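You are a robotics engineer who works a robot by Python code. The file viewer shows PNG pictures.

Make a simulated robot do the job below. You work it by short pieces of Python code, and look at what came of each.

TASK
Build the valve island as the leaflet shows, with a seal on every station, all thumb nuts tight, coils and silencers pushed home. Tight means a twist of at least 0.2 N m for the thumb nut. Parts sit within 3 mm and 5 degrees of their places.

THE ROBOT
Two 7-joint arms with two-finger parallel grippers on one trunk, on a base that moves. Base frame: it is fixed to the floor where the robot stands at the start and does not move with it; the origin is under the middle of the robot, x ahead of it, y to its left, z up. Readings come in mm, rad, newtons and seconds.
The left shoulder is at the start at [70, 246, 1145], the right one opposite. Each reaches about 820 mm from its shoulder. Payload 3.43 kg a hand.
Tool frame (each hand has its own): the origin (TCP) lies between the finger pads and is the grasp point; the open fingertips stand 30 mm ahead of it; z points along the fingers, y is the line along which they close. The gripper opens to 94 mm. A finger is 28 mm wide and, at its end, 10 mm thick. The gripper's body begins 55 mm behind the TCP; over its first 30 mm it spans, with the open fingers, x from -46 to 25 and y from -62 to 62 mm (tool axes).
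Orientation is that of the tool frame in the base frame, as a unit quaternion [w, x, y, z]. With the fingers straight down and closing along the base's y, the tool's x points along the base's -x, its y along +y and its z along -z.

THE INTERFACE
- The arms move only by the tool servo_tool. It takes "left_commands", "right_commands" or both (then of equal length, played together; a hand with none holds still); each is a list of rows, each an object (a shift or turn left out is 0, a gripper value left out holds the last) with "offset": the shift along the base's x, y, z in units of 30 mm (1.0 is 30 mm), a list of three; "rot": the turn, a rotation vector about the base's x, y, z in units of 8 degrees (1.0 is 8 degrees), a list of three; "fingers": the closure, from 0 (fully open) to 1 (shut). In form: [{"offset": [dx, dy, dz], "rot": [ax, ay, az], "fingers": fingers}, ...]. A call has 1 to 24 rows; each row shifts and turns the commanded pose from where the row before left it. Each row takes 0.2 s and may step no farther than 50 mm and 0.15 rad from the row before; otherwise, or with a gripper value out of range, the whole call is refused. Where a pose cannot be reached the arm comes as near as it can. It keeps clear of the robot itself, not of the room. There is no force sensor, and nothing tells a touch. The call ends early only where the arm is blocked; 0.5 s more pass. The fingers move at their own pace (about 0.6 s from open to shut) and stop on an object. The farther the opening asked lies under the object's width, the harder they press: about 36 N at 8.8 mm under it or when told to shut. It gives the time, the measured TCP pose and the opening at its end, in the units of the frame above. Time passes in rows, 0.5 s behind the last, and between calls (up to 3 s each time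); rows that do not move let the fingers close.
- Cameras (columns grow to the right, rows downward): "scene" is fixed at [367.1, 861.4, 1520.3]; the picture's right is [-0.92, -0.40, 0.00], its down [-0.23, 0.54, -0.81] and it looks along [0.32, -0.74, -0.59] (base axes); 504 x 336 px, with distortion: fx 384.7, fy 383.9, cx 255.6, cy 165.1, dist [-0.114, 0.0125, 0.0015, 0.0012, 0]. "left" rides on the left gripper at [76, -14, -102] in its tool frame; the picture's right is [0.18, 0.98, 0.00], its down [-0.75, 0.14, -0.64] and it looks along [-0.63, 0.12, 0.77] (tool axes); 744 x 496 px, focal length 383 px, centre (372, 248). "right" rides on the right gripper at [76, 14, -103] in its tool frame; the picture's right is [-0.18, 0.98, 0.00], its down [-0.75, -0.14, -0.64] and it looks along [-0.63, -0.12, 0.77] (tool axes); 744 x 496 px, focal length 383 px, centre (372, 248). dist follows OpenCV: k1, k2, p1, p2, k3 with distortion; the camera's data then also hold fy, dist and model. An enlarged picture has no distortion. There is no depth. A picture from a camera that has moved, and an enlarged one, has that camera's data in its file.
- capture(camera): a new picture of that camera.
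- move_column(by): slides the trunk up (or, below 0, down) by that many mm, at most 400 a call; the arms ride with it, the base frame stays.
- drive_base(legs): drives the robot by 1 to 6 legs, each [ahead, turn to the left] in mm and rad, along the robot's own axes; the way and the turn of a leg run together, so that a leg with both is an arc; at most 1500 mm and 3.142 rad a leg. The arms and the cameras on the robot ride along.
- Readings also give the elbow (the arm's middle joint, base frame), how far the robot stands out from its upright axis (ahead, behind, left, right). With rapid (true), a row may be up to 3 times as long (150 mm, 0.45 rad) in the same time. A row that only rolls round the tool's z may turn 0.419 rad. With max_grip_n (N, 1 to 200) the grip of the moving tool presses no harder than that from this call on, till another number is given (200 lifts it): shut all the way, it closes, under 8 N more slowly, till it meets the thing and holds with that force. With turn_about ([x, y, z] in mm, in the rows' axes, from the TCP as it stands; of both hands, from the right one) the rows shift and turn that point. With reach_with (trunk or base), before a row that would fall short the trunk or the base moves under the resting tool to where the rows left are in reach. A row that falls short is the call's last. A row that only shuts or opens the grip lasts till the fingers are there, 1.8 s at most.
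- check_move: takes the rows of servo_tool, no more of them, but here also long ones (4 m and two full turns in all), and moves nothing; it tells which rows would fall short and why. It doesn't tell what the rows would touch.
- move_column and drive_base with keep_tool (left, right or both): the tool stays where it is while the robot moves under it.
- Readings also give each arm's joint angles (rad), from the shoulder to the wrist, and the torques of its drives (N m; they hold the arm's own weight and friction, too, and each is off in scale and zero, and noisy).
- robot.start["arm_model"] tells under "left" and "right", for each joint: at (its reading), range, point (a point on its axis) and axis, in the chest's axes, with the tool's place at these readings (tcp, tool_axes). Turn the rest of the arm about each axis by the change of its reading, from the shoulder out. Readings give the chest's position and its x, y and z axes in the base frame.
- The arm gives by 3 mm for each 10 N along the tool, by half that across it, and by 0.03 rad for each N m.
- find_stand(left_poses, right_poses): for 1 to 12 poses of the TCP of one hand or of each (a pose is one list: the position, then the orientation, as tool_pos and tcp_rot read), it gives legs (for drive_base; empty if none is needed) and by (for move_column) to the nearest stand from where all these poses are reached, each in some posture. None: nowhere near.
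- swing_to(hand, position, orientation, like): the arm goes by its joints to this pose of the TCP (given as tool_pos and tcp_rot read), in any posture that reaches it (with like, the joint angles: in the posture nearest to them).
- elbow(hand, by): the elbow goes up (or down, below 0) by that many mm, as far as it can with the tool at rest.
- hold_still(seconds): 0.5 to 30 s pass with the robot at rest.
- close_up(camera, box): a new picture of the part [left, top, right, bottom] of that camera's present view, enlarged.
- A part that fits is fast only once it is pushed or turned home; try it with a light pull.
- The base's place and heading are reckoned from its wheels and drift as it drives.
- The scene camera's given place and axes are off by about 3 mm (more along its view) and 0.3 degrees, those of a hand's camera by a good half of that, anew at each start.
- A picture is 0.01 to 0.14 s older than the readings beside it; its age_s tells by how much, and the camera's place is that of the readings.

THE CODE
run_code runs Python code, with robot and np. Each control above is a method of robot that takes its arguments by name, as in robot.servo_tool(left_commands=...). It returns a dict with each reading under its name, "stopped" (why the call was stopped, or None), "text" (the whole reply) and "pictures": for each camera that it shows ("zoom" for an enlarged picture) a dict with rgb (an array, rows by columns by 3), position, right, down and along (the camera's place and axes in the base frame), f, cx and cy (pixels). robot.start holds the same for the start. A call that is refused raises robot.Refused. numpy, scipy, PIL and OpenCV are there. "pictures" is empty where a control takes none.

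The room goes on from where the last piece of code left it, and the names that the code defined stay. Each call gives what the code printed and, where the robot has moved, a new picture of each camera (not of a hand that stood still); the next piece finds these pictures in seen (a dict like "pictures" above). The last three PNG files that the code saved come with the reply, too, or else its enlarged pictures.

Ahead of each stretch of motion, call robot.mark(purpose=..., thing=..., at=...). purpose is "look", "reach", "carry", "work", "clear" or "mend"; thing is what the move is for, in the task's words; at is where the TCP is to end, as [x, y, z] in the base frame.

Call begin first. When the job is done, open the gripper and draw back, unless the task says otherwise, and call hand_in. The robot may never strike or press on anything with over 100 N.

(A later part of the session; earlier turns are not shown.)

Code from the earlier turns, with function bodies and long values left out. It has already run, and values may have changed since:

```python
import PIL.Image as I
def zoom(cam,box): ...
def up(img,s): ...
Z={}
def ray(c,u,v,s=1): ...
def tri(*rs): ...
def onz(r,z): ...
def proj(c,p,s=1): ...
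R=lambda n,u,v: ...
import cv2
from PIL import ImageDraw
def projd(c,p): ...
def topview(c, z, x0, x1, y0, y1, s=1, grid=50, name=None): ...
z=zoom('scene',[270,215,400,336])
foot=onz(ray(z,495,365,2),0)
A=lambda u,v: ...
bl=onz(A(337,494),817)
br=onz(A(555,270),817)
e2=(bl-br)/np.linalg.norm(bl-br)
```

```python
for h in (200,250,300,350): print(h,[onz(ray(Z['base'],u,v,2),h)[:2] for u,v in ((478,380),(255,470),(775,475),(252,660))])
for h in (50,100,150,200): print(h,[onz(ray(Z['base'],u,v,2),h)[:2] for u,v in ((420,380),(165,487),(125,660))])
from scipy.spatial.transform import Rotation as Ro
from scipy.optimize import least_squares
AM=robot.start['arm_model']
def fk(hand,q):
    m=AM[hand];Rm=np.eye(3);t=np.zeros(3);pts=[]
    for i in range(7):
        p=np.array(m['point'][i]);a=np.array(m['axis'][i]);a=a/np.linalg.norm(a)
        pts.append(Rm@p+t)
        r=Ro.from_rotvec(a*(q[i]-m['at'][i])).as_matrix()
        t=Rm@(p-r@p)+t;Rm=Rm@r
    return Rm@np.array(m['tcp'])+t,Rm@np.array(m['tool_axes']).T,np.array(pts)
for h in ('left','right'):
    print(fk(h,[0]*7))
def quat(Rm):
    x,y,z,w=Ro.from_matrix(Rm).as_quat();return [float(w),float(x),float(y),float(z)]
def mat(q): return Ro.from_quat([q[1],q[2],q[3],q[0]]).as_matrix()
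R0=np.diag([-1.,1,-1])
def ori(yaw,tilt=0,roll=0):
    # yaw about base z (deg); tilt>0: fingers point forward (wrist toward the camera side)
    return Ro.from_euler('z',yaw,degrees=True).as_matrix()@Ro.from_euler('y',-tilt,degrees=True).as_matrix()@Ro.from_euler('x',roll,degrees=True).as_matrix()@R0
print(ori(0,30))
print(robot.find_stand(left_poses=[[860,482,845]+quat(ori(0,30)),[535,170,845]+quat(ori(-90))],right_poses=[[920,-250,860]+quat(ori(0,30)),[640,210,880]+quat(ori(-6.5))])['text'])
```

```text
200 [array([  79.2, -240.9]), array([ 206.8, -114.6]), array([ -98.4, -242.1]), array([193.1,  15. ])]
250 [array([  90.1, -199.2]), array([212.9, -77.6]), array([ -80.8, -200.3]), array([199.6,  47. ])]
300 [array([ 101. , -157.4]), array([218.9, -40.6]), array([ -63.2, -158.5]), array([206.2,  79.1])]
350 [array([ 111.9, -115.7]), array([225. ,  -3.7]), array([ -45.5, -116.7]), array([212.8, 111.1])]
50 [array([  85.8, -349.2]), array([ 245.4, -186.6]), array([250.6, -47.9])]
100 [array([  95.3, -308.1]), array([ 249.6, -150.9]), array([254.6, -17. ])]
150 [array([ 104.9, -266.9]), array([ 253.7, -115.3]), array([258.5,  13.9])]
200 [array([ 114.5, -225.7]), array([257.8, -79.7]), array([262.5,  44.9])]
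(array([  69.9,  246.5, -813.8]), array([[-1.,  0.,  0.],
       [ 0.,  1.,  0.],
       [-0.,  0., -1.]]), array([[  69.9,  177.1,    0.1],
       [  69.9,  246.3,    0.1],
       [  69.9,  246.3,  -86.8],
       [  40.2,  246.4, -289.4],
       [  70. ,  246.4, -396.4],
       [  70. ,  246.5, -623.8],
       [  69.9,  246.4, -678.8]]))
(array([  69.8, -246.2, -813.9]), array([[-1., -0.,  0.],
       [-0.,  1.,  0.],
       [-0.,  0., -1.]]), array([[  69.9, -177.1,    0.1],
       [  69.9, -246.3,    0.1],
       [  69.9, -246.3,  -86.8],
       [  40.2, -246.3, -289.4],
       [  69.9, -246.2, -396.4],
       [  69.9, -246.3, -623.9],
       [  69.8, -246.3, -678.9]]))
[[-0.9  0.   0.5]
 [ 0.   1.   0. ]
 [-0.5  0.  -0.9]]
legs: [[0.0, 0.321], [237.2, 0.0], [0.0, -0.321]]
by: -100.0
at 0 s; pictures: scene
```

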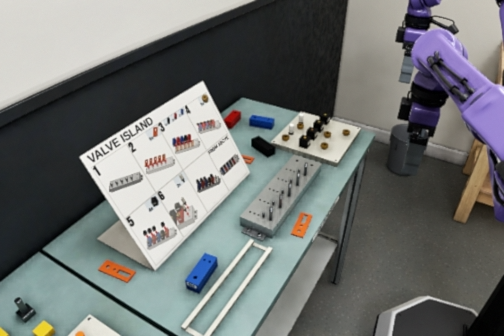

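```python
C=lambda u,v: ray(Z['c'],u,v,2)
# block heights from vertical edges
def height(c,top,bot,z0,s=2):
    b=onz(ray(c,*bot,s),z0);o,d=ray(c,*top,s);t=((b-o)[:2]@d[:2])/(d[:2]@d[:2]);return (o+t*d)[2]-z0
print(height(Z['c'],(378,252),(377,298),815),height(Z['d'],(324,357),(327,402),815),height(Z['c'],(351,441),(352,484),815))
zt=848
print('red',[onz(C(*p),zt) for p in((124,168),(174,178),(135,184),(83,224),(107,229))])
print('blue2',[onz(C(*p),zt) for p in((248,200),(229,225),(397,224),(378,252),(266,216),(359,226),(352,239))])
print('black',[onz(C(*p),zt) for p in((243,358),(292,341),(403,417),(351,441),(287,363))])
D=lambda u,v: ray(Z['d'],u,v,2)
print('blue1',[onz(D(*p),zt) for p in((247,326),(324,357),(434,188),(363,163),(307,306),(359,202),(391,213))])
E=lambda u,v: ray(Z['e'],u,v,2)
print('sealB',[onz(E(*p),818) for p in((642,232),(696,173),(864,240),(814,298),(700,213),(740,229))])
F=lambda u,v: ray(Z['f'],u,v,2)
print('sealA',[onz(F(*p),818) for p in((643,564),(751,595),(833,399),(731,371),(713,538),(735,491))])
print('sealC',[onz(C(*p),818) for p in((263,487),(236,523),(180,468))])
print('man',[onz(F(*p),846) for p in((193,410),(480,527),(463,438),(401,412),(357,396),(321,381),(285,367),(547,328),(626,227),(699,132),(766,44))])
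print([onz(C(*p),846) for p in((547,504),(646,537),(527,466),(712,523))])
```

```text
28.160469524624204 26.58938152230496 24.86975482860373
red [array([ 939.7, -263. ,  848. ]), array([ 909.4, -263.4,  848. ]), array([ 926.1, -248.8,  848. ]), array([ 932.3, -197.9,  848. ]), array([ 918.2, -198.1,  848. ])]
blue2 [array([ 862.1, -256.7,  848. ]), array([ 860.4, -227.6,  848. ]), array([ 778.6, -264. ,  848. ]), array([ 777.1, -232.3,  848. ]), array([ 846.2, -244.4,  848. ]), array([ 796.4, -254. ,  848. ]), array([ 794.7, -239.6,  848. ])]
black [array([ 800.2, -109.6,  848. ]), array([ 784.2, -133.6,  848. ]), array([709.4, -91.8, 848. ]), array([724.5, -63.3, 848. ]), array([ 778.6, -114. ,  848. ])]
blue1 [array([702.8, 458.9, 848. ]), array([670.3, 459.3, 848. ]), array([670.2, 375.1, 848. ]), array([701.7, 375.1, 848. ]), array([687.2, 442.6, 848. ]), array([693.6, 392.7, 848. ]), array([679.7, 392.5, 848. ])]
sealB [array([917.9, 499.1, 818. ]), array([918.5, 466.7, 818. ]), array([833.2, 466.9, 818. ]), array([833.7, 497.2, 818. ]), array([902.9, 482.3, 818. ]), array([882.6, 482.3, 818. ])]
sealA [array([550.2, 214. , 818. ]), array([518.6, 213.3, 818. ]), array([520. , 128.3, 818. ]), array([551.7, 128.8, 818. ]), array([535.2, 196.6, 818. ]), array([535.2, 176.4, 818. ])]
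sealC [array([764.5, -51.7, 818. ]), array([764.4, -20. , 818. ]), array([807.5, -50.5, 818. ])]
man [array([680.4, 234.1, 846. ]), array([588.5, 244.5, 846. ]), array([605.5, 214.1, 846. ]), array([625.6, 211.4, 846. ]), array([639.6, 210.3, 846. ]), array([651.6, 208.7, 846. ]), array([663.5, 207.4, 846. ]), array([599.6, 161.9, 846. ]), array([593.2, 109.9, 846. ]), array([587.2,  57.6, 846. ]), array([581.4,   5.8, 846. ])]
[array([625., -54., 846.]), array([576.6, -47.3, 846. ]), array([643.1, -79.1, 846. ]), array([552.4, -69.3, 846. ])]
at 0 s; pictures: none, as the robot has not moved
```

```python
robot.mark(purpose='reach',thing='seals on the bench',at=[513,312,1105])
st=robot.drive_base(legs=[[50,0.65],[205,-0.44]])
print(st['text'])
```

```text
time: 4.2
left_tool_pos: [510.5, 323.0, 1103.8]
left_tcp_rot: [0.001, -0.111, 0.994, 0.001]
left_grip_width: 94.0
left_joint angles: [2.463, 0.951, 1.213, 2.314, 1.602, 1.868, -2.477]
left_joint torques: [7.97, -2.87, 5.41, -4.89, -0.02, 0.1, -0.09]
left_elbow: [318.8, 598.1, 1288.3]
right_tool_pos: [636.0, -13.6, 1141.5]
right_tcp_rot: [0.0, -0.112, 0.994, 0.001]
right_grip_width: 94.1
right_joint angles: [2.894, 0.827, 0.721, 2.122, -0.229, -1.772, 1.426]
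right_joint torques: [9.55, -4.5, 5.86, -5.95, -0.07, 0.22, -0.05]
right_elbow: [466.5, -303.5, 1343.0]
trunk travel left (down, up): [-725.0, 115.0]
robot x, y, heading: [230.9, 97.9, 0.219]
stands out: [428.0, 272.0, 537.0, 524.0]
chest position: [229.7, 100.6, 1144.1]
chest axes: [[0.9756, 0.2194, 0.0], [-0.2194, 0.9756, -0.0002], [-0.0001, 0.0002, 1.0]]
at 4 s; pictures: scene, right, left
```

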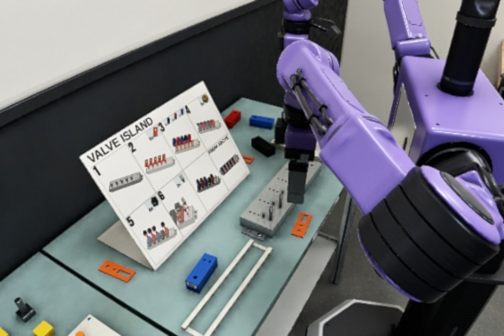

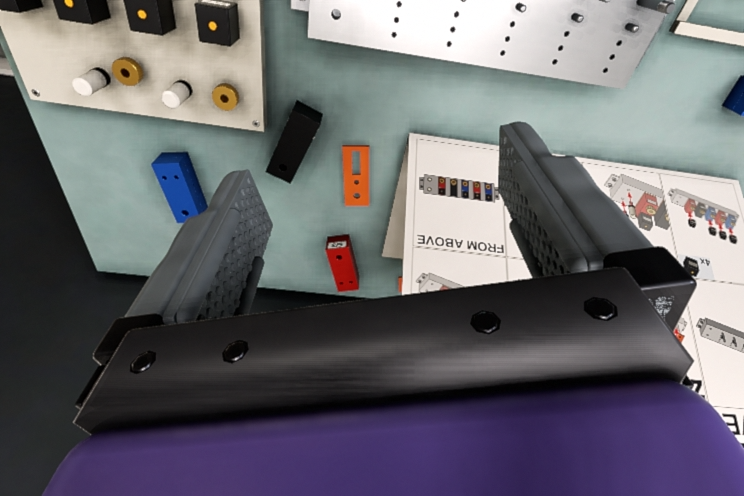

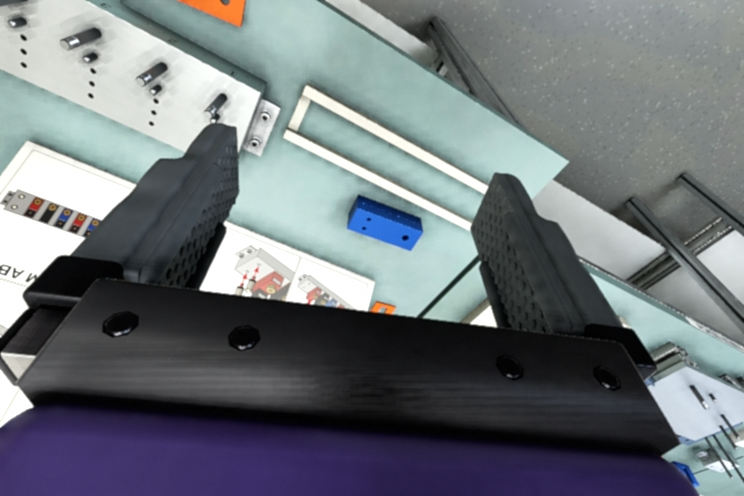

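```python
for n,(c,b) in {'r1':('right',[300,200,450,300]),'r2':('right',[240,80,480,240]),'r3':('right',[130,140,330,300])}.items():
    Z[n]=zoom(c,b); up(Z[n]['rgb'],1.5).save(f'z{n}.png')
P1=dict(seen)
print(onz(ray(seen['right'],400,278),818),onz(ray(seen['right'],400,292),818),onz(ray(seen['right'],383,257),816),onz(ray(seen['right'],410,133),816),onz(ray(seen['right'],96,270),815),onz(ray(seen['right'],375,298),815))
```

```text
[975.   41.5 818. ] [1006.2   44.2  818. ] [934.5  12.9 816. ] [741.9  33.6 816. ] [ 978.5 -424.8  815. ] [1025.1    4.9  815. ]
at 4 s; pictures: zr1.png, zr2.png, zr3.png
```

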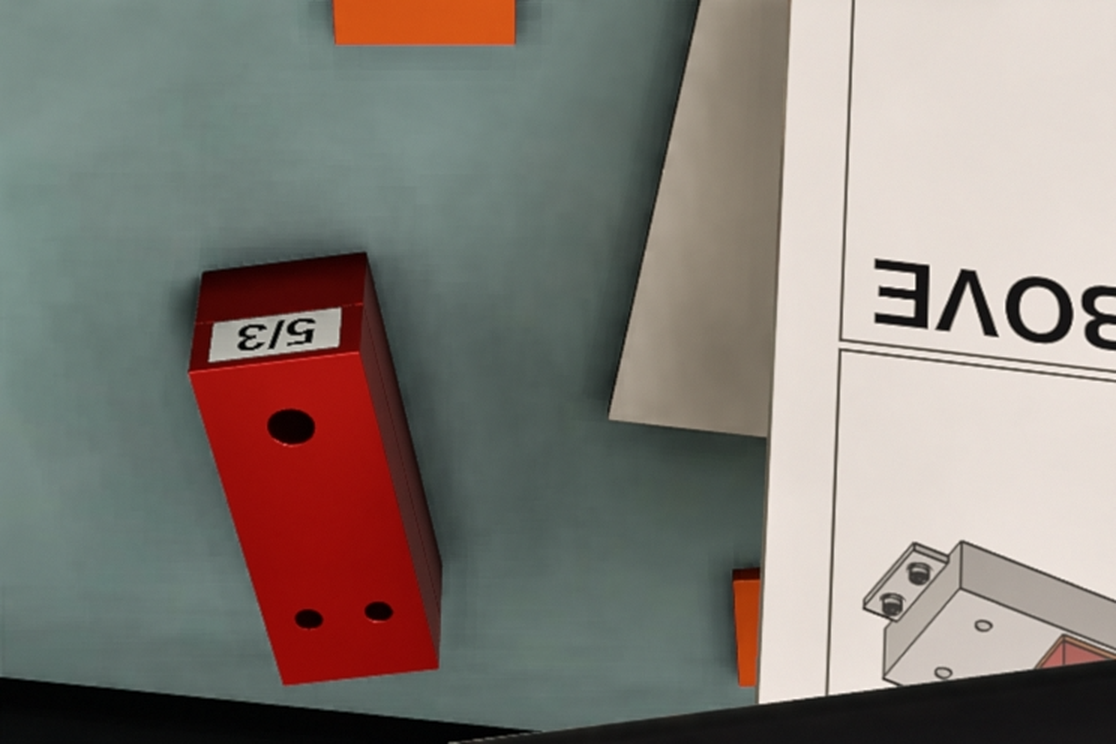

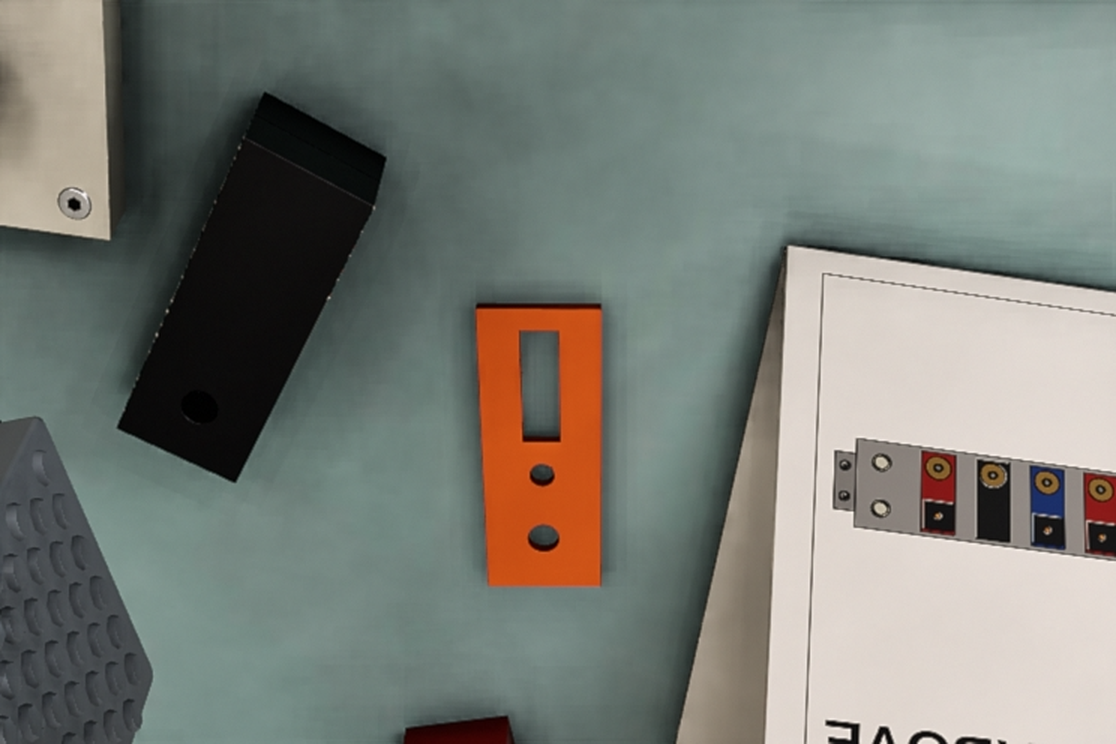

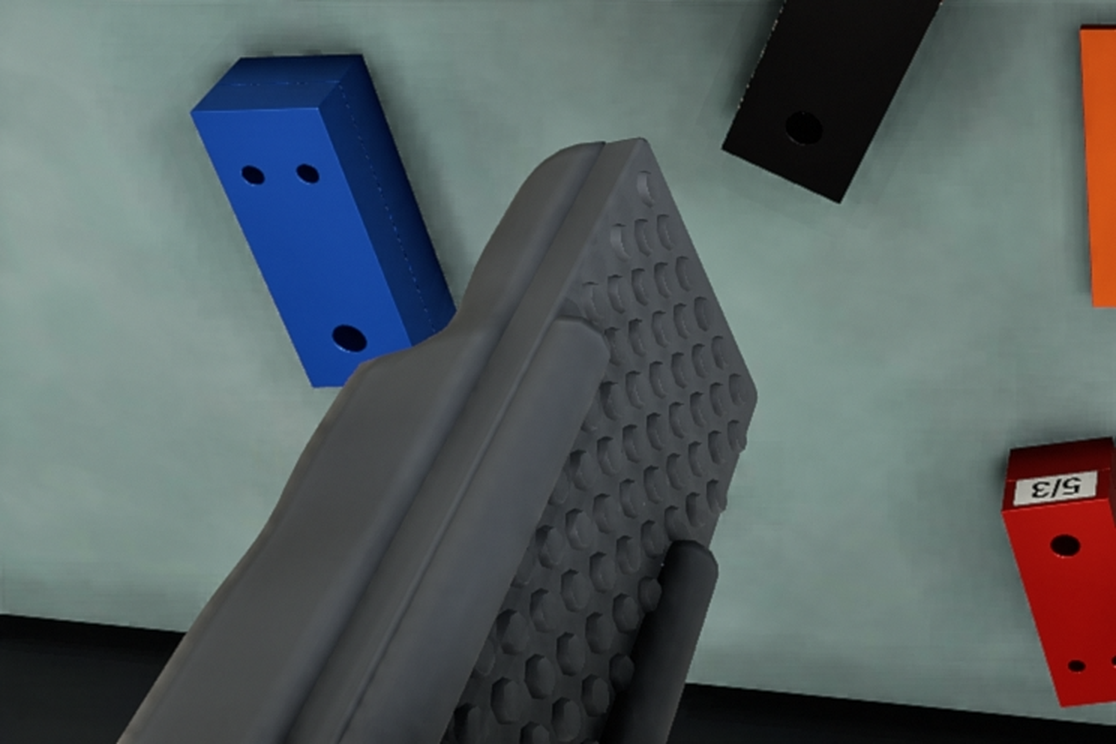

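```python
topview(seen['right'],815,450,1150,-500,500,1,50,'topr.png')
topview(seen['left'],815,400,1100,-100,1100,1,50,'topl.png')
Z['bk']=zoom('scene',[30,170,150,270]);up(Z['bk']['rgb'],2).save('bk.png')
```

```text
at 4 s; pictures: topr.png, topl.png, bk.png
```

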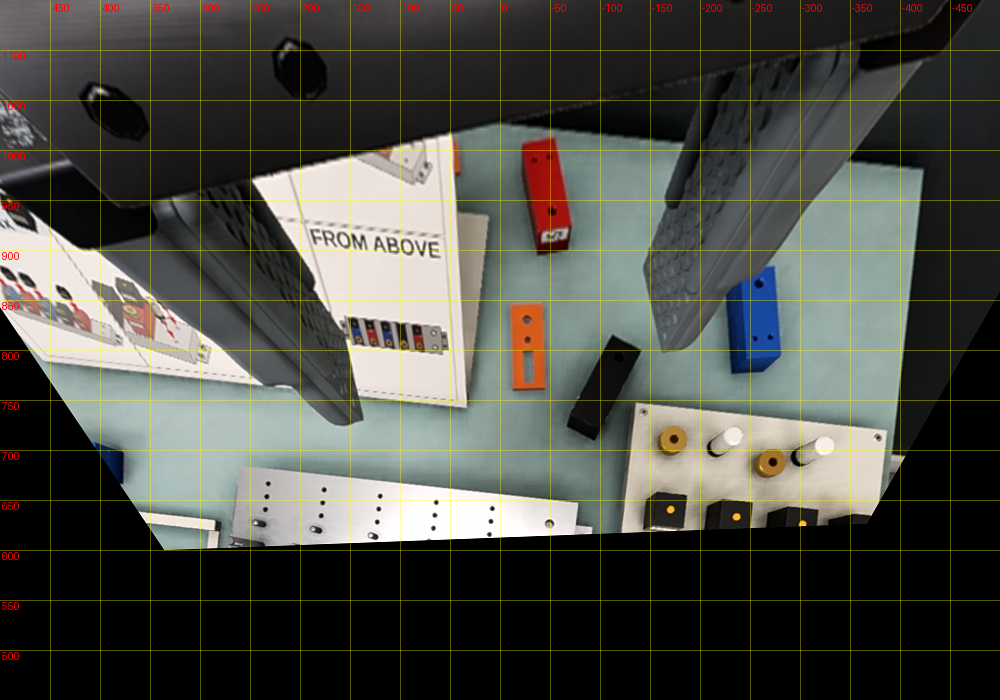

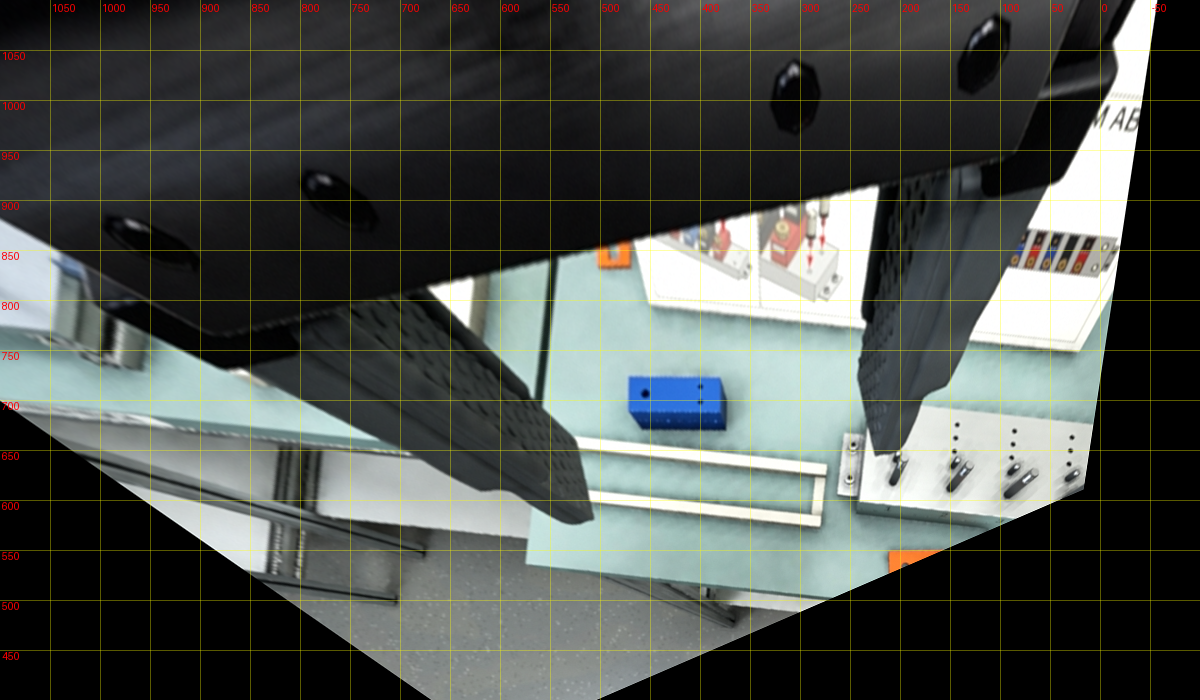

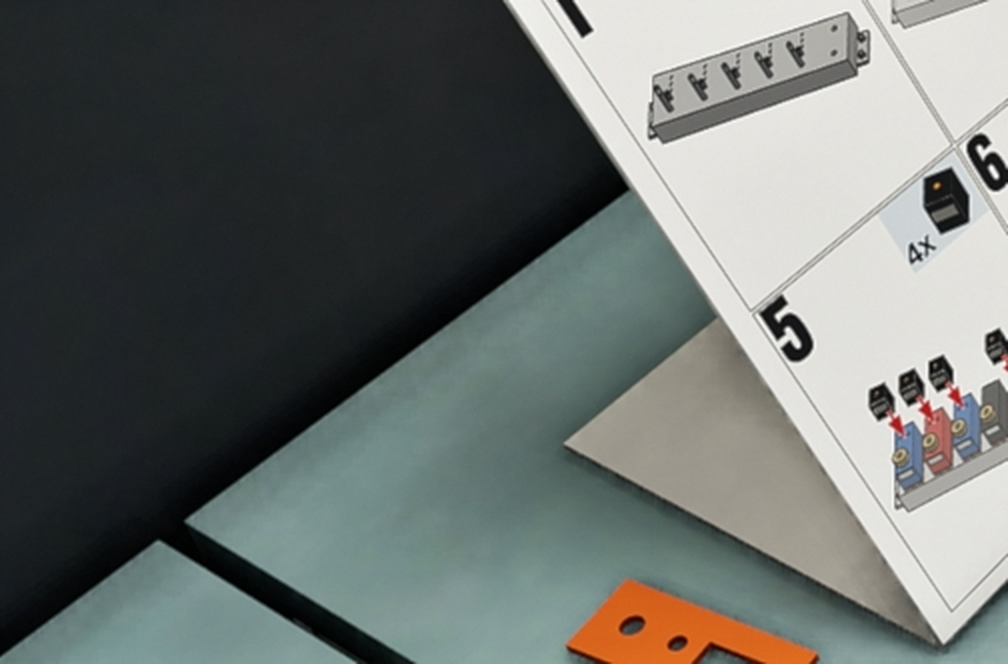

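```python
from scipy.spatial.transform import Slerp
ST={'st':st}
def pose(h,s=None):
    s=s or ST['st'];return np.array(s[h+'_tool_pos'],float),mat(s[h+'_tcp_rot'])
CMD={h:pose(h) for h in('left','right')}
FING={'left':0.,'right':0.}
def clos(w): return float(np.clip(1-w/94.,0,1))
def plan(h,wps,v=42,w=0.135,start=None,smooth=True,blend=0.5):
    """wps: list of (pos,R,width or None). returns rows and end pose"""
    p,Rm=start or CMD[h];f=FING[h]
    Ps=[];Rs=[];Fs=[];P_=[np.array(p,float)];R_=[Rm];F_=[f]
    for wp in wps:
        P_.append(np.array(wp[0],float) if wp[0] is not None else P_[-1]);R_.append(wp[1] if len(wp)>1 and wp[1] is not None else R_[-1])
        F_.append(clos(wp[2]) if len(wp)>2 and wp[2] is not None else F_[-1])
    dP=[];dR=[];dF=[];K=40
    for i in range(len(wps)):
        dp=P_[i+1]-P_[i];rv=Ro.from_matrix(R_[i+1]@R_[i].T).as_rotvec()
        vv=wps[i][3] if len(wps[i])>3 else v
        n=max(np.linalg.norm(dp)/vv,np.linalg.norm(rv)/w,0.25);m=int(np.ceil(n*K))
        dP+= [dp/m]*m;dR+=[rv/m]*m;dF+=[(F_[i+1]-F_[i])/m]*m
    dP=np.array(dP);dR=np.array(dR);dF=np.array(dF)
    if smooth:
        k=np.ones(int(K*blend*2))/int(K*blend*2)
        cv=lambda a: np.stack([np.convolve(a[:,j],k) for j in range(a.shape[1])],1)
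        dP=cv(dP);dR=cv(dR);dF=np.convolve(dF,k)
    N=int(np.ceil(len(dP)/K));idx=np.round(np.linspace(0,len(dP),N+1)).astype(int)
    rows=[];pc=P_[0].copy();Rc=Rm;fc=f;path=[]
    for j in range(N):
        a,b=idx[j],idx[j+1];dp=dP[a:b].sum(0);r=Ro.identity()
        for x in dR[a:b]: r=Ro.from_rotvec(x)*r
        if j==N-1: dp=P_[-1]-pc;r=Ro.from_matrix(R_[-1]@Rc.T)
        fc+=dF[a:b].sum();pc=pc+dp;Rc=r.as_matrix()@Rc
        rows.append({'offset':[float(x) for x in dp/30],'rot':[float(x) for x in r.as_rotvec()/np.radians(8)],'fingers':float(np.clip(fc,0,1))});path.append((pc.copy(),Rc))
    return rows,path
def ypr(Rm):
    e=Ro.from_matrix(Rm@R0.T).as_euler('ZYX',degrees=True);return np.array([e[0],-e[1],e[2]])
def report(h):
    s=ST['st'];p,Rm=pose(h)
    print(h,'t',s['time'],'pos',p,'ypr',np.round(ypr(Rm),2).tolist(),'w',s[h+'_grip_width'],'err',np.round(p-CMD[h][0],2).tolist(),np.round(np.degrees(Ro.from_matrix(Rm@CMD[h][1].T).as_rotvec()),2).tolist(),'\n   q',s[h+'_joint angles'],'tq',s[h+'_joint torques'],'elb',s[h+'_elbow'],'chest',s['chest position'][2],'stop',s['stopped'])
def run(plans,quiet=False,**kw):
    n=max(len(r) for r,_ in plans.values());k=int(np.ceil(n/24));edges=np.round(np.linspace(0,n,k+1)).astype(int)
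    for a,b in zip(edges[:-1],edges[1:]):
        args={}
        for h,(rows,path) in plans.items():
            rr=rows[a:b];rr=rr+[{'offset':[0,0,0]}]*(b-a-len(rr));args[h+'_commands']=rr
        s=robot.servo_tool(**args,**kw);ST['st']=s
        for h,(rows,path) in plans.items():
            j=min(b,len(rows))-1;CMD[h]=path[j];FING[h]=rows[j]['fingers']
        if s['stopped']:
            print('STOPPED',s['text'][:1500])
            for h in plans: report(h);CMD[h]=pose(h)
            raise RuntimeError('stopped')
    if not quiet:
        for h in plans: report(h)
    return s
def go(h,wps,v=42,w=0.135,blend=.5,smooth=True,**kw): return run({h:plan(h,wps,v,w,blend=blend,smooth=smooth)},**kw)
def chk(h,wps,start=None):
    p,Rm=start or CMD[h];rows=[]
    for wp in wps:
        p2=np.array(wp[0],float) if wp[0] is not None else p;R2=wp[1] if len(wp)>1 and wp[1] is not None else Rm
        rows.append({'offset':[float(x) for x in (p2-p)/30],'rot':[float(x) for x in Ro.from_matrix(R2@Rm.T).as_rotvec()/np.radians(8)]});p,Rm=p2,R2
    r=robot.check_move(**{h+'_commands':rows});print(r['text']);return r
def chest(s=None):
    s=s or ST['st'];return np.array(s['chest position'],float),np.array(s['chest axes'],float).T
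def ik(h,p,Rm,q0,ch=None,wq=3.):
    c,Cr=ch or chest();pl=Cr.T@(np.array(p,float)-c);Rl=Cr.T@Rm;rg=np.array(AM[h]['range'])
    q=np.clip(np.array(q0,float),rg[:,0]+1e-3,rg[:,1]-1e-3)
    for wq_ in (wq*10,wq,0.05):
        qq=q.copy()
        def f(q):
            t,r,_=fk(h,q);return np.r_[t-pl,200*Ro.from_matrix(r@Rl.T).as_rotvec(),wq_*(q-qq)]
        s=least_squares(f,q,bounds=(rg[:,0],rg[:,1]));q=s.x
    return q,np.linalg.norm(s.fun[:6]),c+fk(h,q)[2]@Cr.T
wp=[((535,188,1000),ori(55)),((535,188,915),ori(90)),((535,188,845),None),((535,188,940),None),((613,213,935),ori(173.5)),((613,213,877),None),((613,213,960),None),((850,482,900),ori(180,-25)),((840,482,845),None),((800,482,945),None),((700,300,980),ori(90,-25)),((630,160,930),ori(-6.5,-25))]
chk('left',wp)
q=st['left_joint angles']
for p,Rm in wp:
    Rl=Rm if Rm is not None else Rl
    q,e,pts=ik('left',p,Rl,q);print(np.round(q,2).tolist(),round(e,1),pts[3])
```

```text
every row is in reach
[2.1, 0.44, 1.3, 2.2, 1.51, 1.52, -1.21] 0.0 [ 457.4  503.  1276.5]
[1.91, 0.39, 1.18, 2.2, 1.29, 1.4, -0.47] 0.0 [ 484.8  496.8 1227. ]
[1.78, 0.33, 1.07, 2.14, 1.14, 1.3, -0.38] 0.0 [ 501.1  484.8 1188.4]
[1.95, 0.41, 1.24, 2.21, 1.33, 1.46, -0.51] 0.0 [ 478.6  501.5 1236.3]
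[1.84, 0.44, 1.26, 1.97, 1.27, 1.56, 0.68] 0.0 [ 482.   510.9 1207.9]
[1.73, 0.42, 1.2, 1.94, 1.18, 1.46, 0.74] 0.0 [ 491.3  505.7 1177.9]
[1.88, 0.45, 1.3, 1.97, 1.3, 1.6, 0.64] 0.0 [ 477.6  512.4 1219.2]
[1.63, 0.65, 1.25, 1.22, 1.25, 1.07, 0.12] 0.0 [ 452.2  559.3 1149.7]
[1.54, 0.65, 1.24, 1.22, 1.22, 0.96, 0.18] 0.0 [ 451.5  559.3 1125.8]
[1.76, 0.84, 1.23, 1.53, 1.18, 1.17, 0.2] 0.0 [ 408.5  594.1 1175.3]
[1.73, 0.75, 1.4, 1.7, 1.61, 1.44, -1.34] 0.0 [ 429.6  578.1 1174.8]
[1.78, 0.08, 1.21, 1.43, 1.58, 1.87, -2.86] 0.0 [ 524.4  415.6 1193.5]
at 4 s; pictures: scene
```

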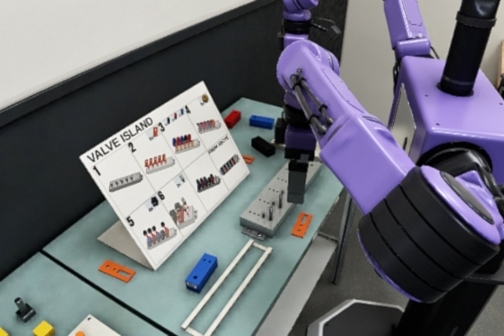

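```python
robot.mark(purpose='reach',thing='seal in front of the manifold',at=[535,188,846])
go('left',[((533,205,990),ori(75),52),((535,188,915),ori(90),46)]);
```

```text
left t 7.2 pos [536.2 182.9 915.9] ypr [89.84, 0.08, -0.08] w 46.1 err [1.2, -5.1, 0.9] [0.08, -0.08, -0.16] 
   q [1.984, 0.346, 1.133, 2.187, 1.372, 1.323, -0.449] tq [11.1, 0.34, 6.54, -1.9, 0.01, 0.17, -0.13] elb [485.7, 483.2, 1248.6] chest 1144.1 stop None
at 7 s; pictures: scene, left
```

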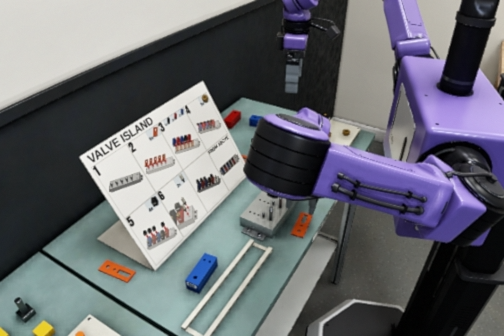

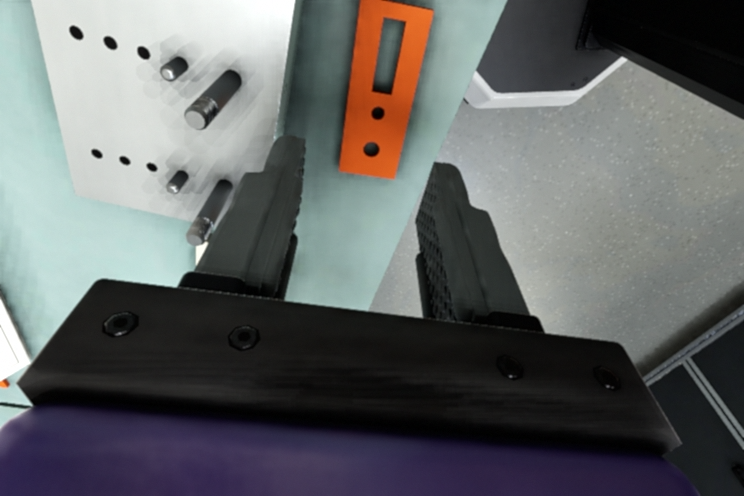

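```python
print(ST['st']['text'])
def zs(n,c,b,s=1.5):
    Z[n]=zoom(c,b);Z[n]['st']=ST['st'];Z[n]['s']=s;up(Z[n]['rgb'],s).save(f'z{n}.png');return Z[n]
def R(n,u,v): return ray(Z[n],u,v,Z[n].get('s',1.5))
zs('A1','left',[250,0,520,200]);zs('A2','left',[40,0,330,250])
def cam_in_tool(c,h,s=None):
    p,Rm=pose(h,s);return Rm.T@(c['position']-p),Rm.T@np.stack([c['right'],c['down'],c['along']],1)
np.set_printoptions(precision=2)
for s,c in ((robot.start,robot.start['pictures']['left']),(st,P1['left']),(ST['st'],Z['A1'])):
    a,b=cam_in_tool(c,'left',s);print(a,np.round(b,4).tolist())
for s,c in ((robot.start,robot.start['pictures']['right']),(st,P1['right'])):
    a,b=cam_in_tool(c,'right',s);print(a,np.round(b,4).tolist())
```

```text
time: 7.2
left_tool_pos: [536.2, 182.9, 915.9]
left_tcp_rot: [0.001, -0.706, 0.708, 0.0]
left_grip_width: 46.1
left_joint angles: [1.984, 0.346, 1.133, 2.187, 1.372, 1.323, -0.449]
left_joint torques: [11.1, 0.34, 6.54, -1.9, 0.01, 0.17, -0.13]
left_elbow: [485.7, 483.2, 1248.6]
right_tool_pos: [636.4, -14.1, 1141.2]
right_tcp_rot: [0.0, -0.112, 0.994, 0.002]
right_grip_width: 94.1
right_joint angles: [2.894, 0.827, 0.721, 2.122, -0.229, -1.772, 1.426]
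right_joint torques: [9.88, -4.27, 6.1, -6.17, -0.01, 0.14, -0.03]
right_elbow: [466.5, -303.5, 1343.0]
left joints allow a turn about the tool's z of: [2.443, -4.538]
trunk travel left (down, up): [-725.0, 115.0]
robot x, y, heading: [230.9, 97.9, 0.219]
stands out: [428.0, 272.0, 389.0, 524.0]
chest position: [230.0, 100.2, 1144.1]
chest axes: [[0.9757, 0.2193, -0.0003], [-0.2193, 0.9757, 0.0002], [0.0003, -0.0001, 1.0]]
[  77.4  -13.5 -101.7] [[0.1836, -0.7541, -0.6305], [0.983, 0.141, 0.1177], [0.0001, -0.6414, 0.7672]]
[  76.26  -13.89 -102.09] [[0.1842, -0.7552, -0.629], [0.9829, 0.1431, 0.1161], [0.0023, -0.6396, 0.7687]]
[  75.32  -13.36 -102.59] [[0.1838, -0.7545, -0.6301], [0.983, 0.1398, 0.1193], [-0.0018, -0.6412, 0.7673]]
[  75.67   15.56 -101.92] [[-0.1837, -0.7543, -0.6303], [0.983, -0.1409, -0.1179], [0.0001, -0.6413, 0.7673]]
[  74.75   13.68 -101.49] [[-0.186, -0.7533, -0.6309], [0.9825, -0.1408, -0.1215], [0.0026, -0.6424, 0.7663]]
at 7 s; pictures: zA1.png, zA2.png
```

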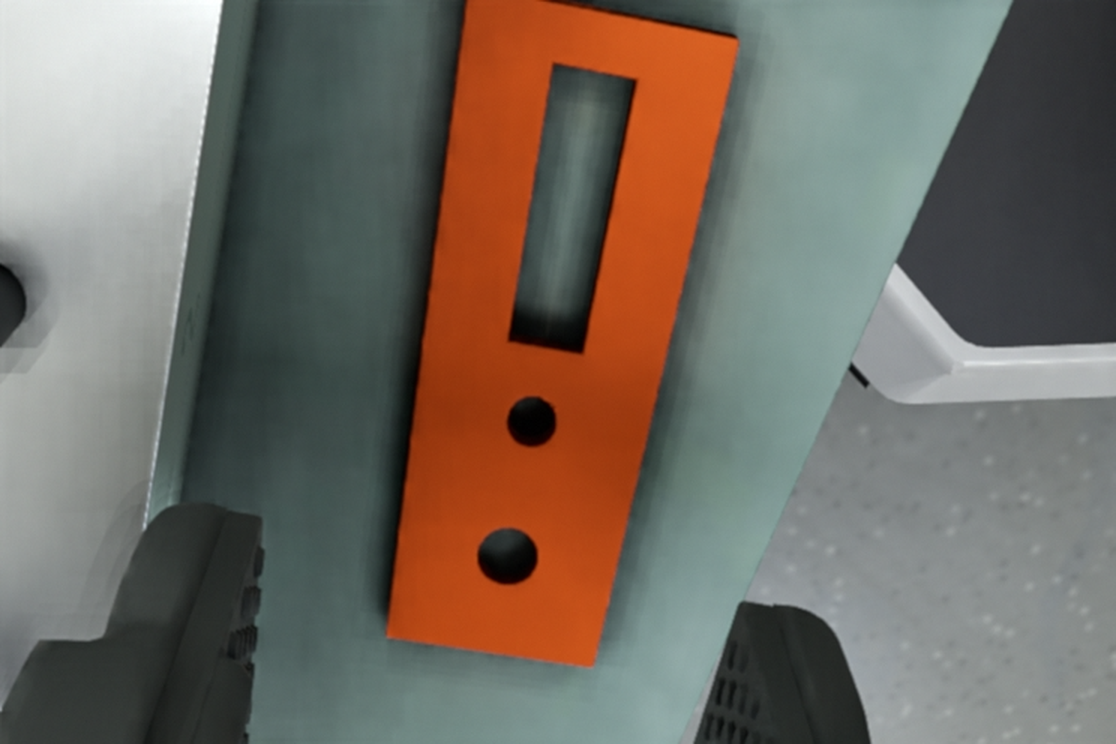

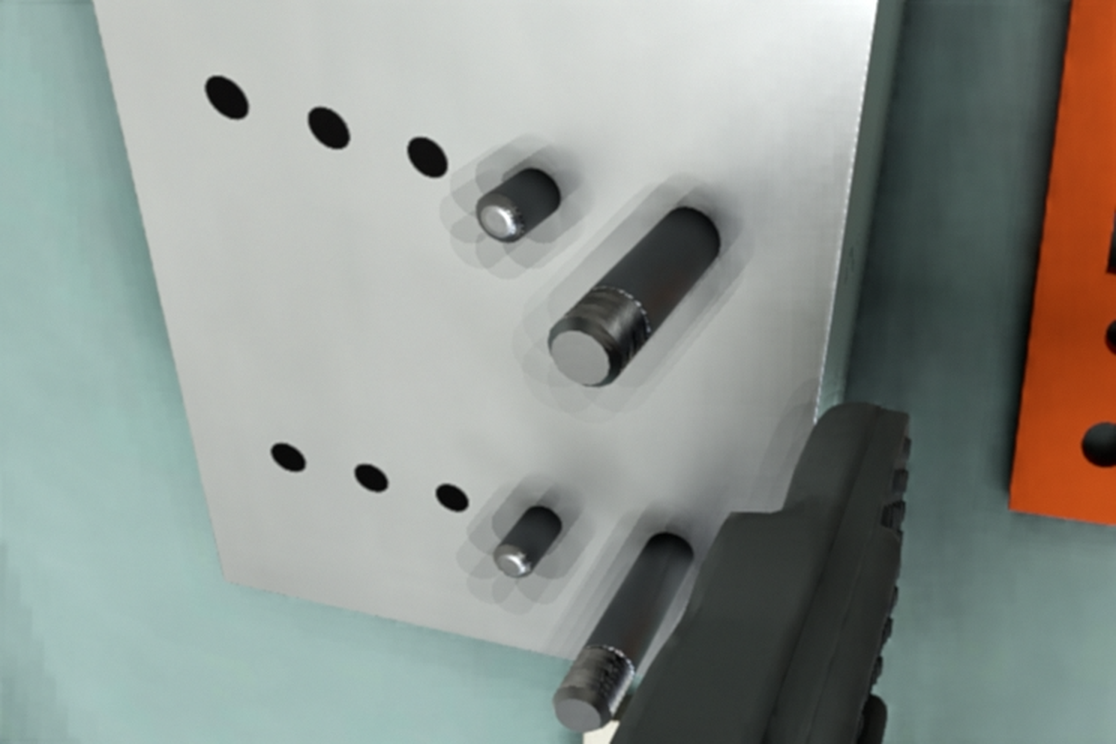

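```python
def fkw(h,s=None):
    s=s or ST['st'];c,Cr=chest(s);t,r,_=fk(h,s[h+'_joint angles']);return c+Cr@t,Cr@r
for s in (robot.start,st,ST['st']):
    for h in('left','right'):print(h,fkw(h,s)[0],pose(h,s)[0],ypr(fkw(h,s)[1]),ypr(pose(h,s)[1]))
print(Z['A1']['position'],seen['left']['position'],Z['A2']['position'])
pts={'big':(507.5,556),'small':(532,421.5),'c1':(387,638),'c2':(594,666),'c3':(738,38),'s1':(554,63),'s2':(637,80),'s3':(584,353),'s4':(509,341)}
for k,v in pts.items():print(k,onz(R('A1',*v),818))
for k,v in {'p3':(227,97),'p2':(329,128),'p1':(427.5,157),'q3':(288,457),'q2':(371,478),'q1':(452,497)}.items():print(k,onz(R('A2',*v),846))
print(onz(R('A2',580,357),889),onz(R('A2',578,714),889))
for k,v in {'p3':(288,457),'p2':(371,478),'p1':(452,497)}.items():pass
# triangulate with the previous left view
print(tri(R('A2',227,97),ray(P1['left'],92.5,96)))
print(tri(R('A1',507.5,556),R('h',643,294)),tri(R('A1',532,421.5),R('h',583,286)))
Lc=Z['A1'];p,Rm=pose('left')
for y in(-23,23):
    for x in(14,-14):print(x,y,proj(Lc,p+Rm@np.array([x,y,30]),1.5))
```

```text
left [ 322.92  153.94 1105.91] [ 324.5  154.1 1104.7] [ 0.04  0.02 -0.02] [ 0. -0.  0.]
right [ 372.67 -202.06 1143.22] [ 373.4 -202.  1141.2] [0.07 0.1  0.09] [0.11 0.11 0.11]
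left [ 511.25  322.3  1103.21] [ 510.5  323.  1103.8] [12.67  0.02  0.  ] [12.74  0.13  0.1 ]
right [ 637.96  -14.11 1140.61] [ 636.   -13.6 1141.5] [12.82  0.11 -0.03] [12.86  0.01  0.11]
left [537.12 184.38 914.87] [536.2 182.9 915.9] [89.94  0.03 -0.01] [89.84  0.08 -0.08]
right [ 638.28  -14.57 1140.42] [ 636.4  -14.1 1141.2] [12.81  0.09 -0.01] [12.86  0.03  0.23]
[ 549.2  107.4 1018.4] [ 549.2  107.4 1018.4] [ 549.2  107.4 1018.4]
big [532.15 201.59 818.  ]
small [532.42 180.85 818.  ]
c1 [548.29 218.62 818.  ]
c2 [515.21 217.61 818.  ]
c3 [516.88 130.56 818.  ]
s1 [538.19 137.14 818.  ]
s2 [527.81 137.07 818.  ]
s3 [527.21 170.24 818.  ]
s4 [537.63 170.53 818.  ]
p3 [659.34 160.51 846.  ]
p2 [646.83 162.01 846.  ]
p1 [634.34 163.39 846.  ]
q3 [665.51 214.7  846.  ]
q2 [653.03 216.23 846.  ]
q1 [640.47 217.46 846.  ]
[599.89 168.49 889.  ] [606.04 223.43 889.  ]
(array([612.23, 138.9 , 915.3 ]), array([2.39, 2.39]))
(array([532.03, 196.52, 824.16]), array([2.1, 2.1])) (array([532.32, 176.34, 824.13]), array([2.22, 2.22]))
14 -23 [294.78 511.91]
-14 -23 [272.19 750.06]
14 23 [748.33 590.83]
-14 23 [677.22 812.36]
at 7 s; pictures: none, as the robot has not moved
```

```python
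CH={'p':np.array([229.9,100.4,1144.1]),'yaw':0.2211}
def chest(s=None):
    s=s or ST['st']
    if 'CH' not in s: s['CH']=dict(CH)
    c=s['CH'];return c['p']+[0,0,-725.0-s['trunk travel left (down, up)'][0]],Ro.from_euler('z',c['yaw']).as_matrix()
robot.start['CH']={'p':np.array([0,0,1145.]),'yaw':0.}
Rc=np.array([[0.1836,-0.7542,-0.6304],[0.983,0.1409,0.1178],[0,-0.6413,0.7672]])
MNT={'left':(np.array([76.,-14,-102]),Ro.from_matrix(Rc).as_matrix()),'right':(np.array([76.,14,-102.5]),Ro.from_matrix(Rc*np.array([[-1,1,1],[1,-1,-1],[1,1,1]])).as_matrix())}
MNT0=dict(MNT)
def camfk(c,h=None,s=None):
    h=h or c['hand'];s=s or c['st'];p,Rm=fkw(h,s);t,r=MNT[h];Rr=Rm@r
    d=dict(c);d.update(position=p+Rm@t,right=Rr[:,0],down=Rr[:,1],along=Rr[:,2]);return d
def zs(n,c,b,s=1.5):
    Z[n]=zoom(c,b);Z[n].update(st=ST['st'],s=s,hand=c);up(Z[n]['rgb'],s).save(f'z{n}.png');return Z[n]
for n in('A1','A2'):Z[n]['hand']='left'
for n in('r1','r2','r3'):Z[n].update(hand='right',st=st,s=1.5)
for n,h in(('g','right'),('h','left'),('i','right')):Z[n].update(hand=h,st=robot.start,s=1.5)
def R(n,u,v): return ray(camfk(Z[n]),u,v,Z[n]['s'])
def report(h):
    s=ST['st'];p,Rm=fkw(h)
    print(h,'t',s['time'],'fk',p,'ypr',ypr(Rm),'read',s[h+'_tool_pos'],'w',s[h+'_grip_width'],'err',p-CMD[h][0],np.degrees(Ro.from_matrix(Rm@CMD[h][1].T).as_rotvec()),'\n   q',s[h+'_joint angles'],'tq',s[h+'_joint torques'],'elb',s[h+'_elbow'],'trunk',s['trunk travel left (down, up)'][0],s['chest position'],'stop',s['stopped'])
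print(onz(R('A1',507.5,556),823.5),onz(R('A1',532,421.5),823.5))
print(tri(R('A1',507.5,556),R('h',643,294)),tri(R('A1',532,421.5),R('h',583,286)))
go('left',[((532,192,856),ori(90.8),44)],v=25)
zs('A3','left',[260,30,510,230]);
```

```text
[534.52 199.26 823.5 ] [534.81 179.25 823.5 ]
(array([533.73, 197.02, 822.94]), array([2.41, 2.41])) (array([534.05, 176.83, 822.91]), array([2.59, 2.59]))
left t 8.5 fk [533.57 190.1  855.9 ] ypr [90.84  0.09  0.07] read [532.9, 190.1, 855.6] w 43.6 err [ 1.57 -1.9  -0.1 ] [0.09 0.07 0.04] 
   q [1.878, 0.305, 1.025, 2.162, 1.243, 1.223, -0.342] tq [11.0, 0.45, 6.1, -0.8, -0.1, 0.01, -0.09] elb [498.5, 478.2, 1216.4] trunk -725.0 [229.9, 100.3, 1144.1] stop None
at 8 s; pictures: scene, left, zA3.png
```

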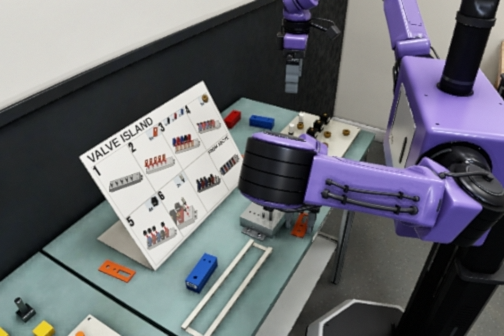

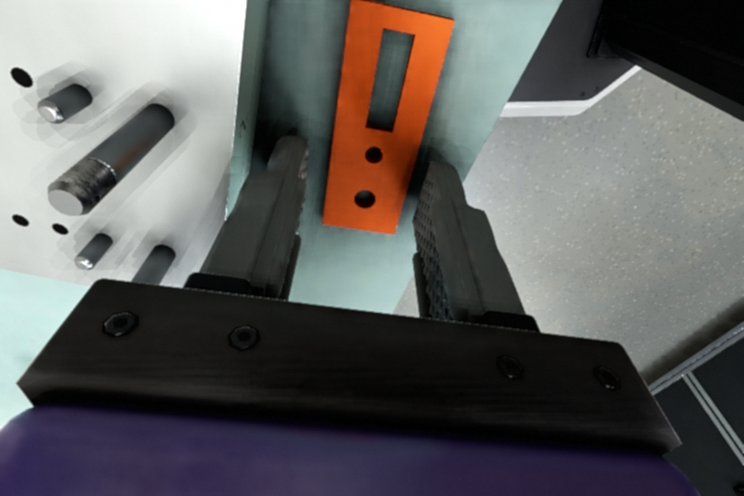

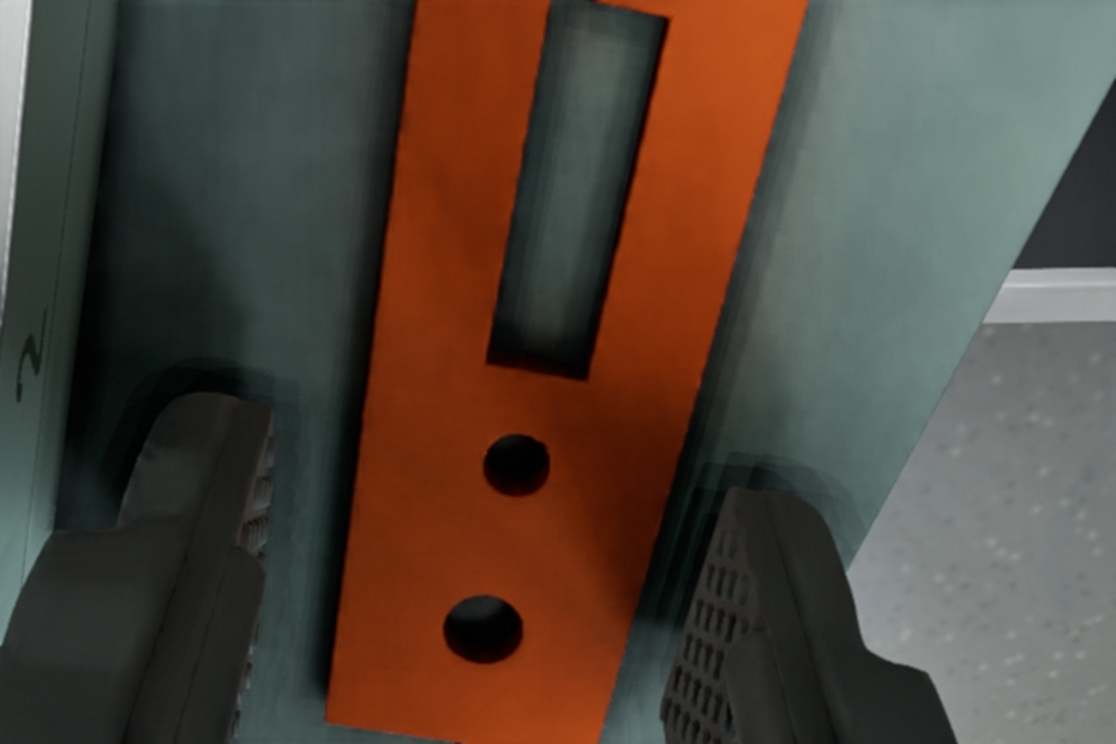

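```python
for a,b in (((507.5,556),(483.5,629)),((532,421.5),(516.5,465)),((387,638),(326,721)),((509,341),(486,363)),((584,353),(588,380)),((637,80),(670,16))):
    print(tri(R('A1',*a),R('A3',*b)), onz(R('A3',*b),823.5))
def rt(n,u,v):
    c=Z[n];t,r=MNT[c['hand']];d=r@np.array([(u/c['s']-c['cx'])/c['f'],(v/c['s']-c['cy'])/c['f'],1]);return t,d/np.linalg.norm(d)
print(onz(rt('A3',273,405),30),onz(rt('A3',730,488),30),onz(rt('A1',262,516),30),onz(rt('A1',741,602),30))
a=P1['left']['rgb']
im=np.hstack([np.array(up(a[110:170,200:260],9)),np.array(up(a[160:220,465:525],9))]);I.fromarray(im).save('ft.png')
zs('A4','left',[0,50,260,290]);
```

```text
(array([534.49, 199.25, 823.52]), array([0.03, 0.03])) [534.46 199.26 823.5 ]
(array([534.77, 179.45, 822.96]), array([0.01, 0.01])) [534.84 179.18 823.5 ]
(array([550.1 , 216.77, 821.59]), array([0.04, 0.04])) [550.12 215.33 823.5 ]
(array([539.83, 169.56, 822.68]), array([0.02, 0.02])) [539.91 169.23 823.5 ]
(array([529.72, 169.17, 822.95]), array([0.02, 0.02])) [529.78 168.94 823.5 ]
(array([529.86, 137.58, 818.84]), array([0.13, 0.13])) [530.43 136.68 823.5 ]
[ 14.   -25.89  30.  ] [13.63 20.4  30.  ] [ 13.86 -26.95  30.  ] [13.57 21.57 30.  ]
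at 8 s; pictures: ft.png, zA4.png
```

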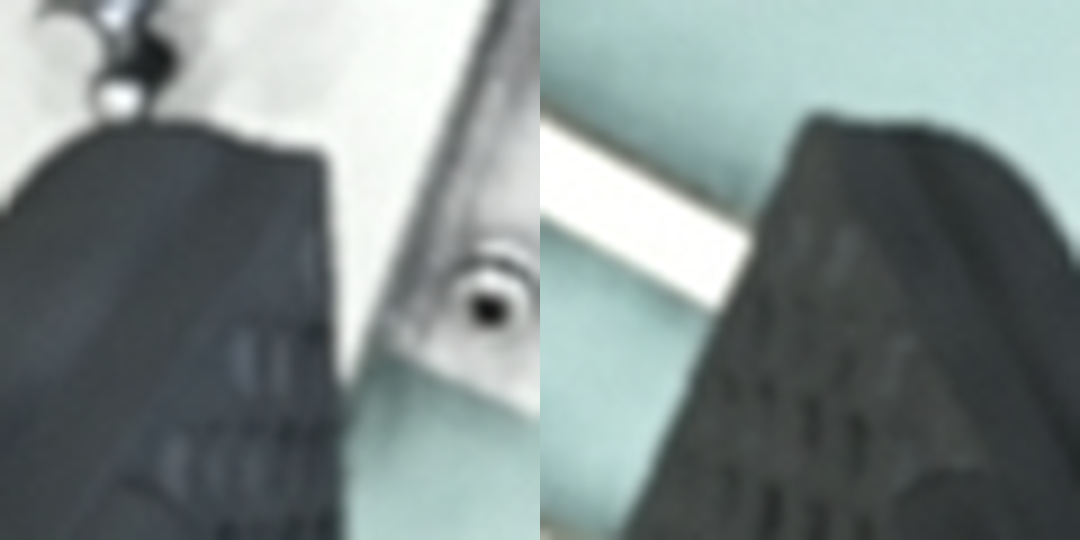

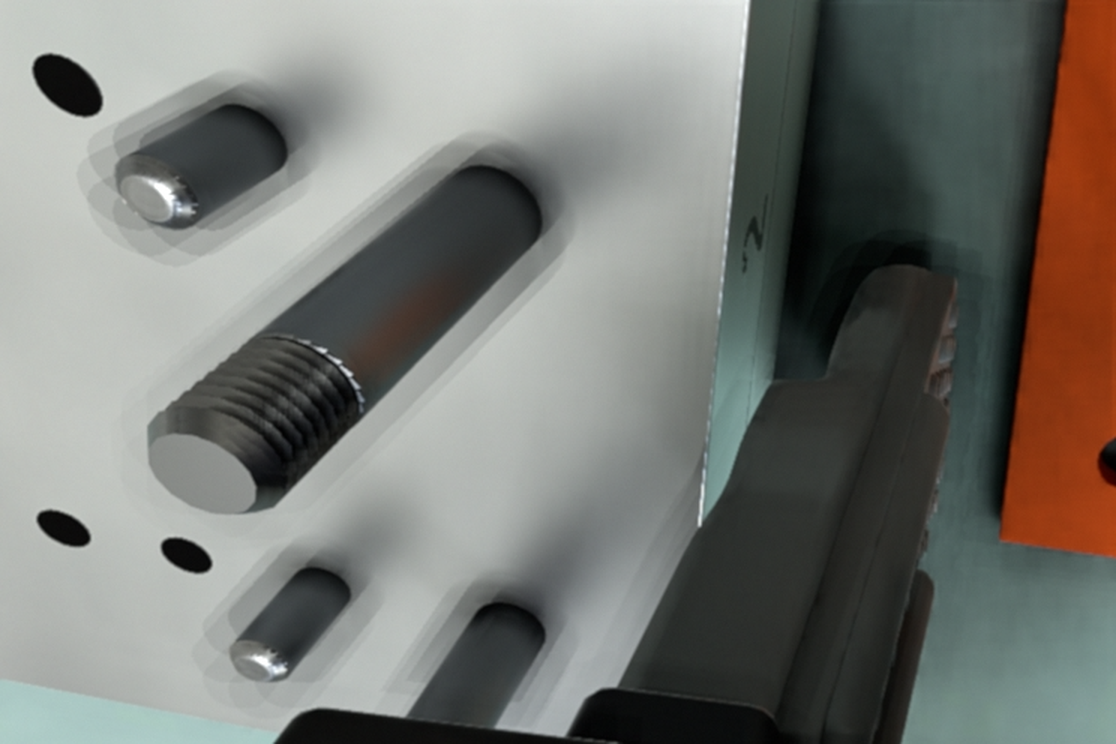

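```python
Z['P1l']=dict(P1['left'],hand='left',st=st,s=1);Z['P1r']=dict(P1['right'],hand='right',st=st,s=1)
a,b=onz(rt('P1l',236.3,127.2),30),onz(rt('P1l',494.8,172.8),30);print(a,b,b-a,(a+b)/2)
for a,b in (((427.5,157),(68,85)),((371,478),(64,528)),((452,497),(187,555)),((580,357),(202,473)),((498,220),(148,198)),((512,561),(260,661))):
    print(tri(R('A2',*a),R('A4',*b)))
```

```text
[ 13.68 -51.41  30.  ] [13.4  45.88 30.  ] [-0.28 97.29  0.  ] [13.54 -2.77 30.  ]
(array([632.32, 161.9 , 852.38]), array([0.09, 0.09]))
(array([650.21, 212.49, 852.2 ]), array([0.1, 0.1]))
(array([638.03, 213.54, 852.46]), array([0.03, 0.03]))
(array([598.52, 165.74, 895.63]), array([0.06, 0.06]))
(array([617.9 , 163.16, 866.89]), array([0.05, 0.05]))
(array([624.24, 215.29, 865.04]), array([0.01, 0.01]))
at 8 s; pictures: none, as the robot has not moved
```

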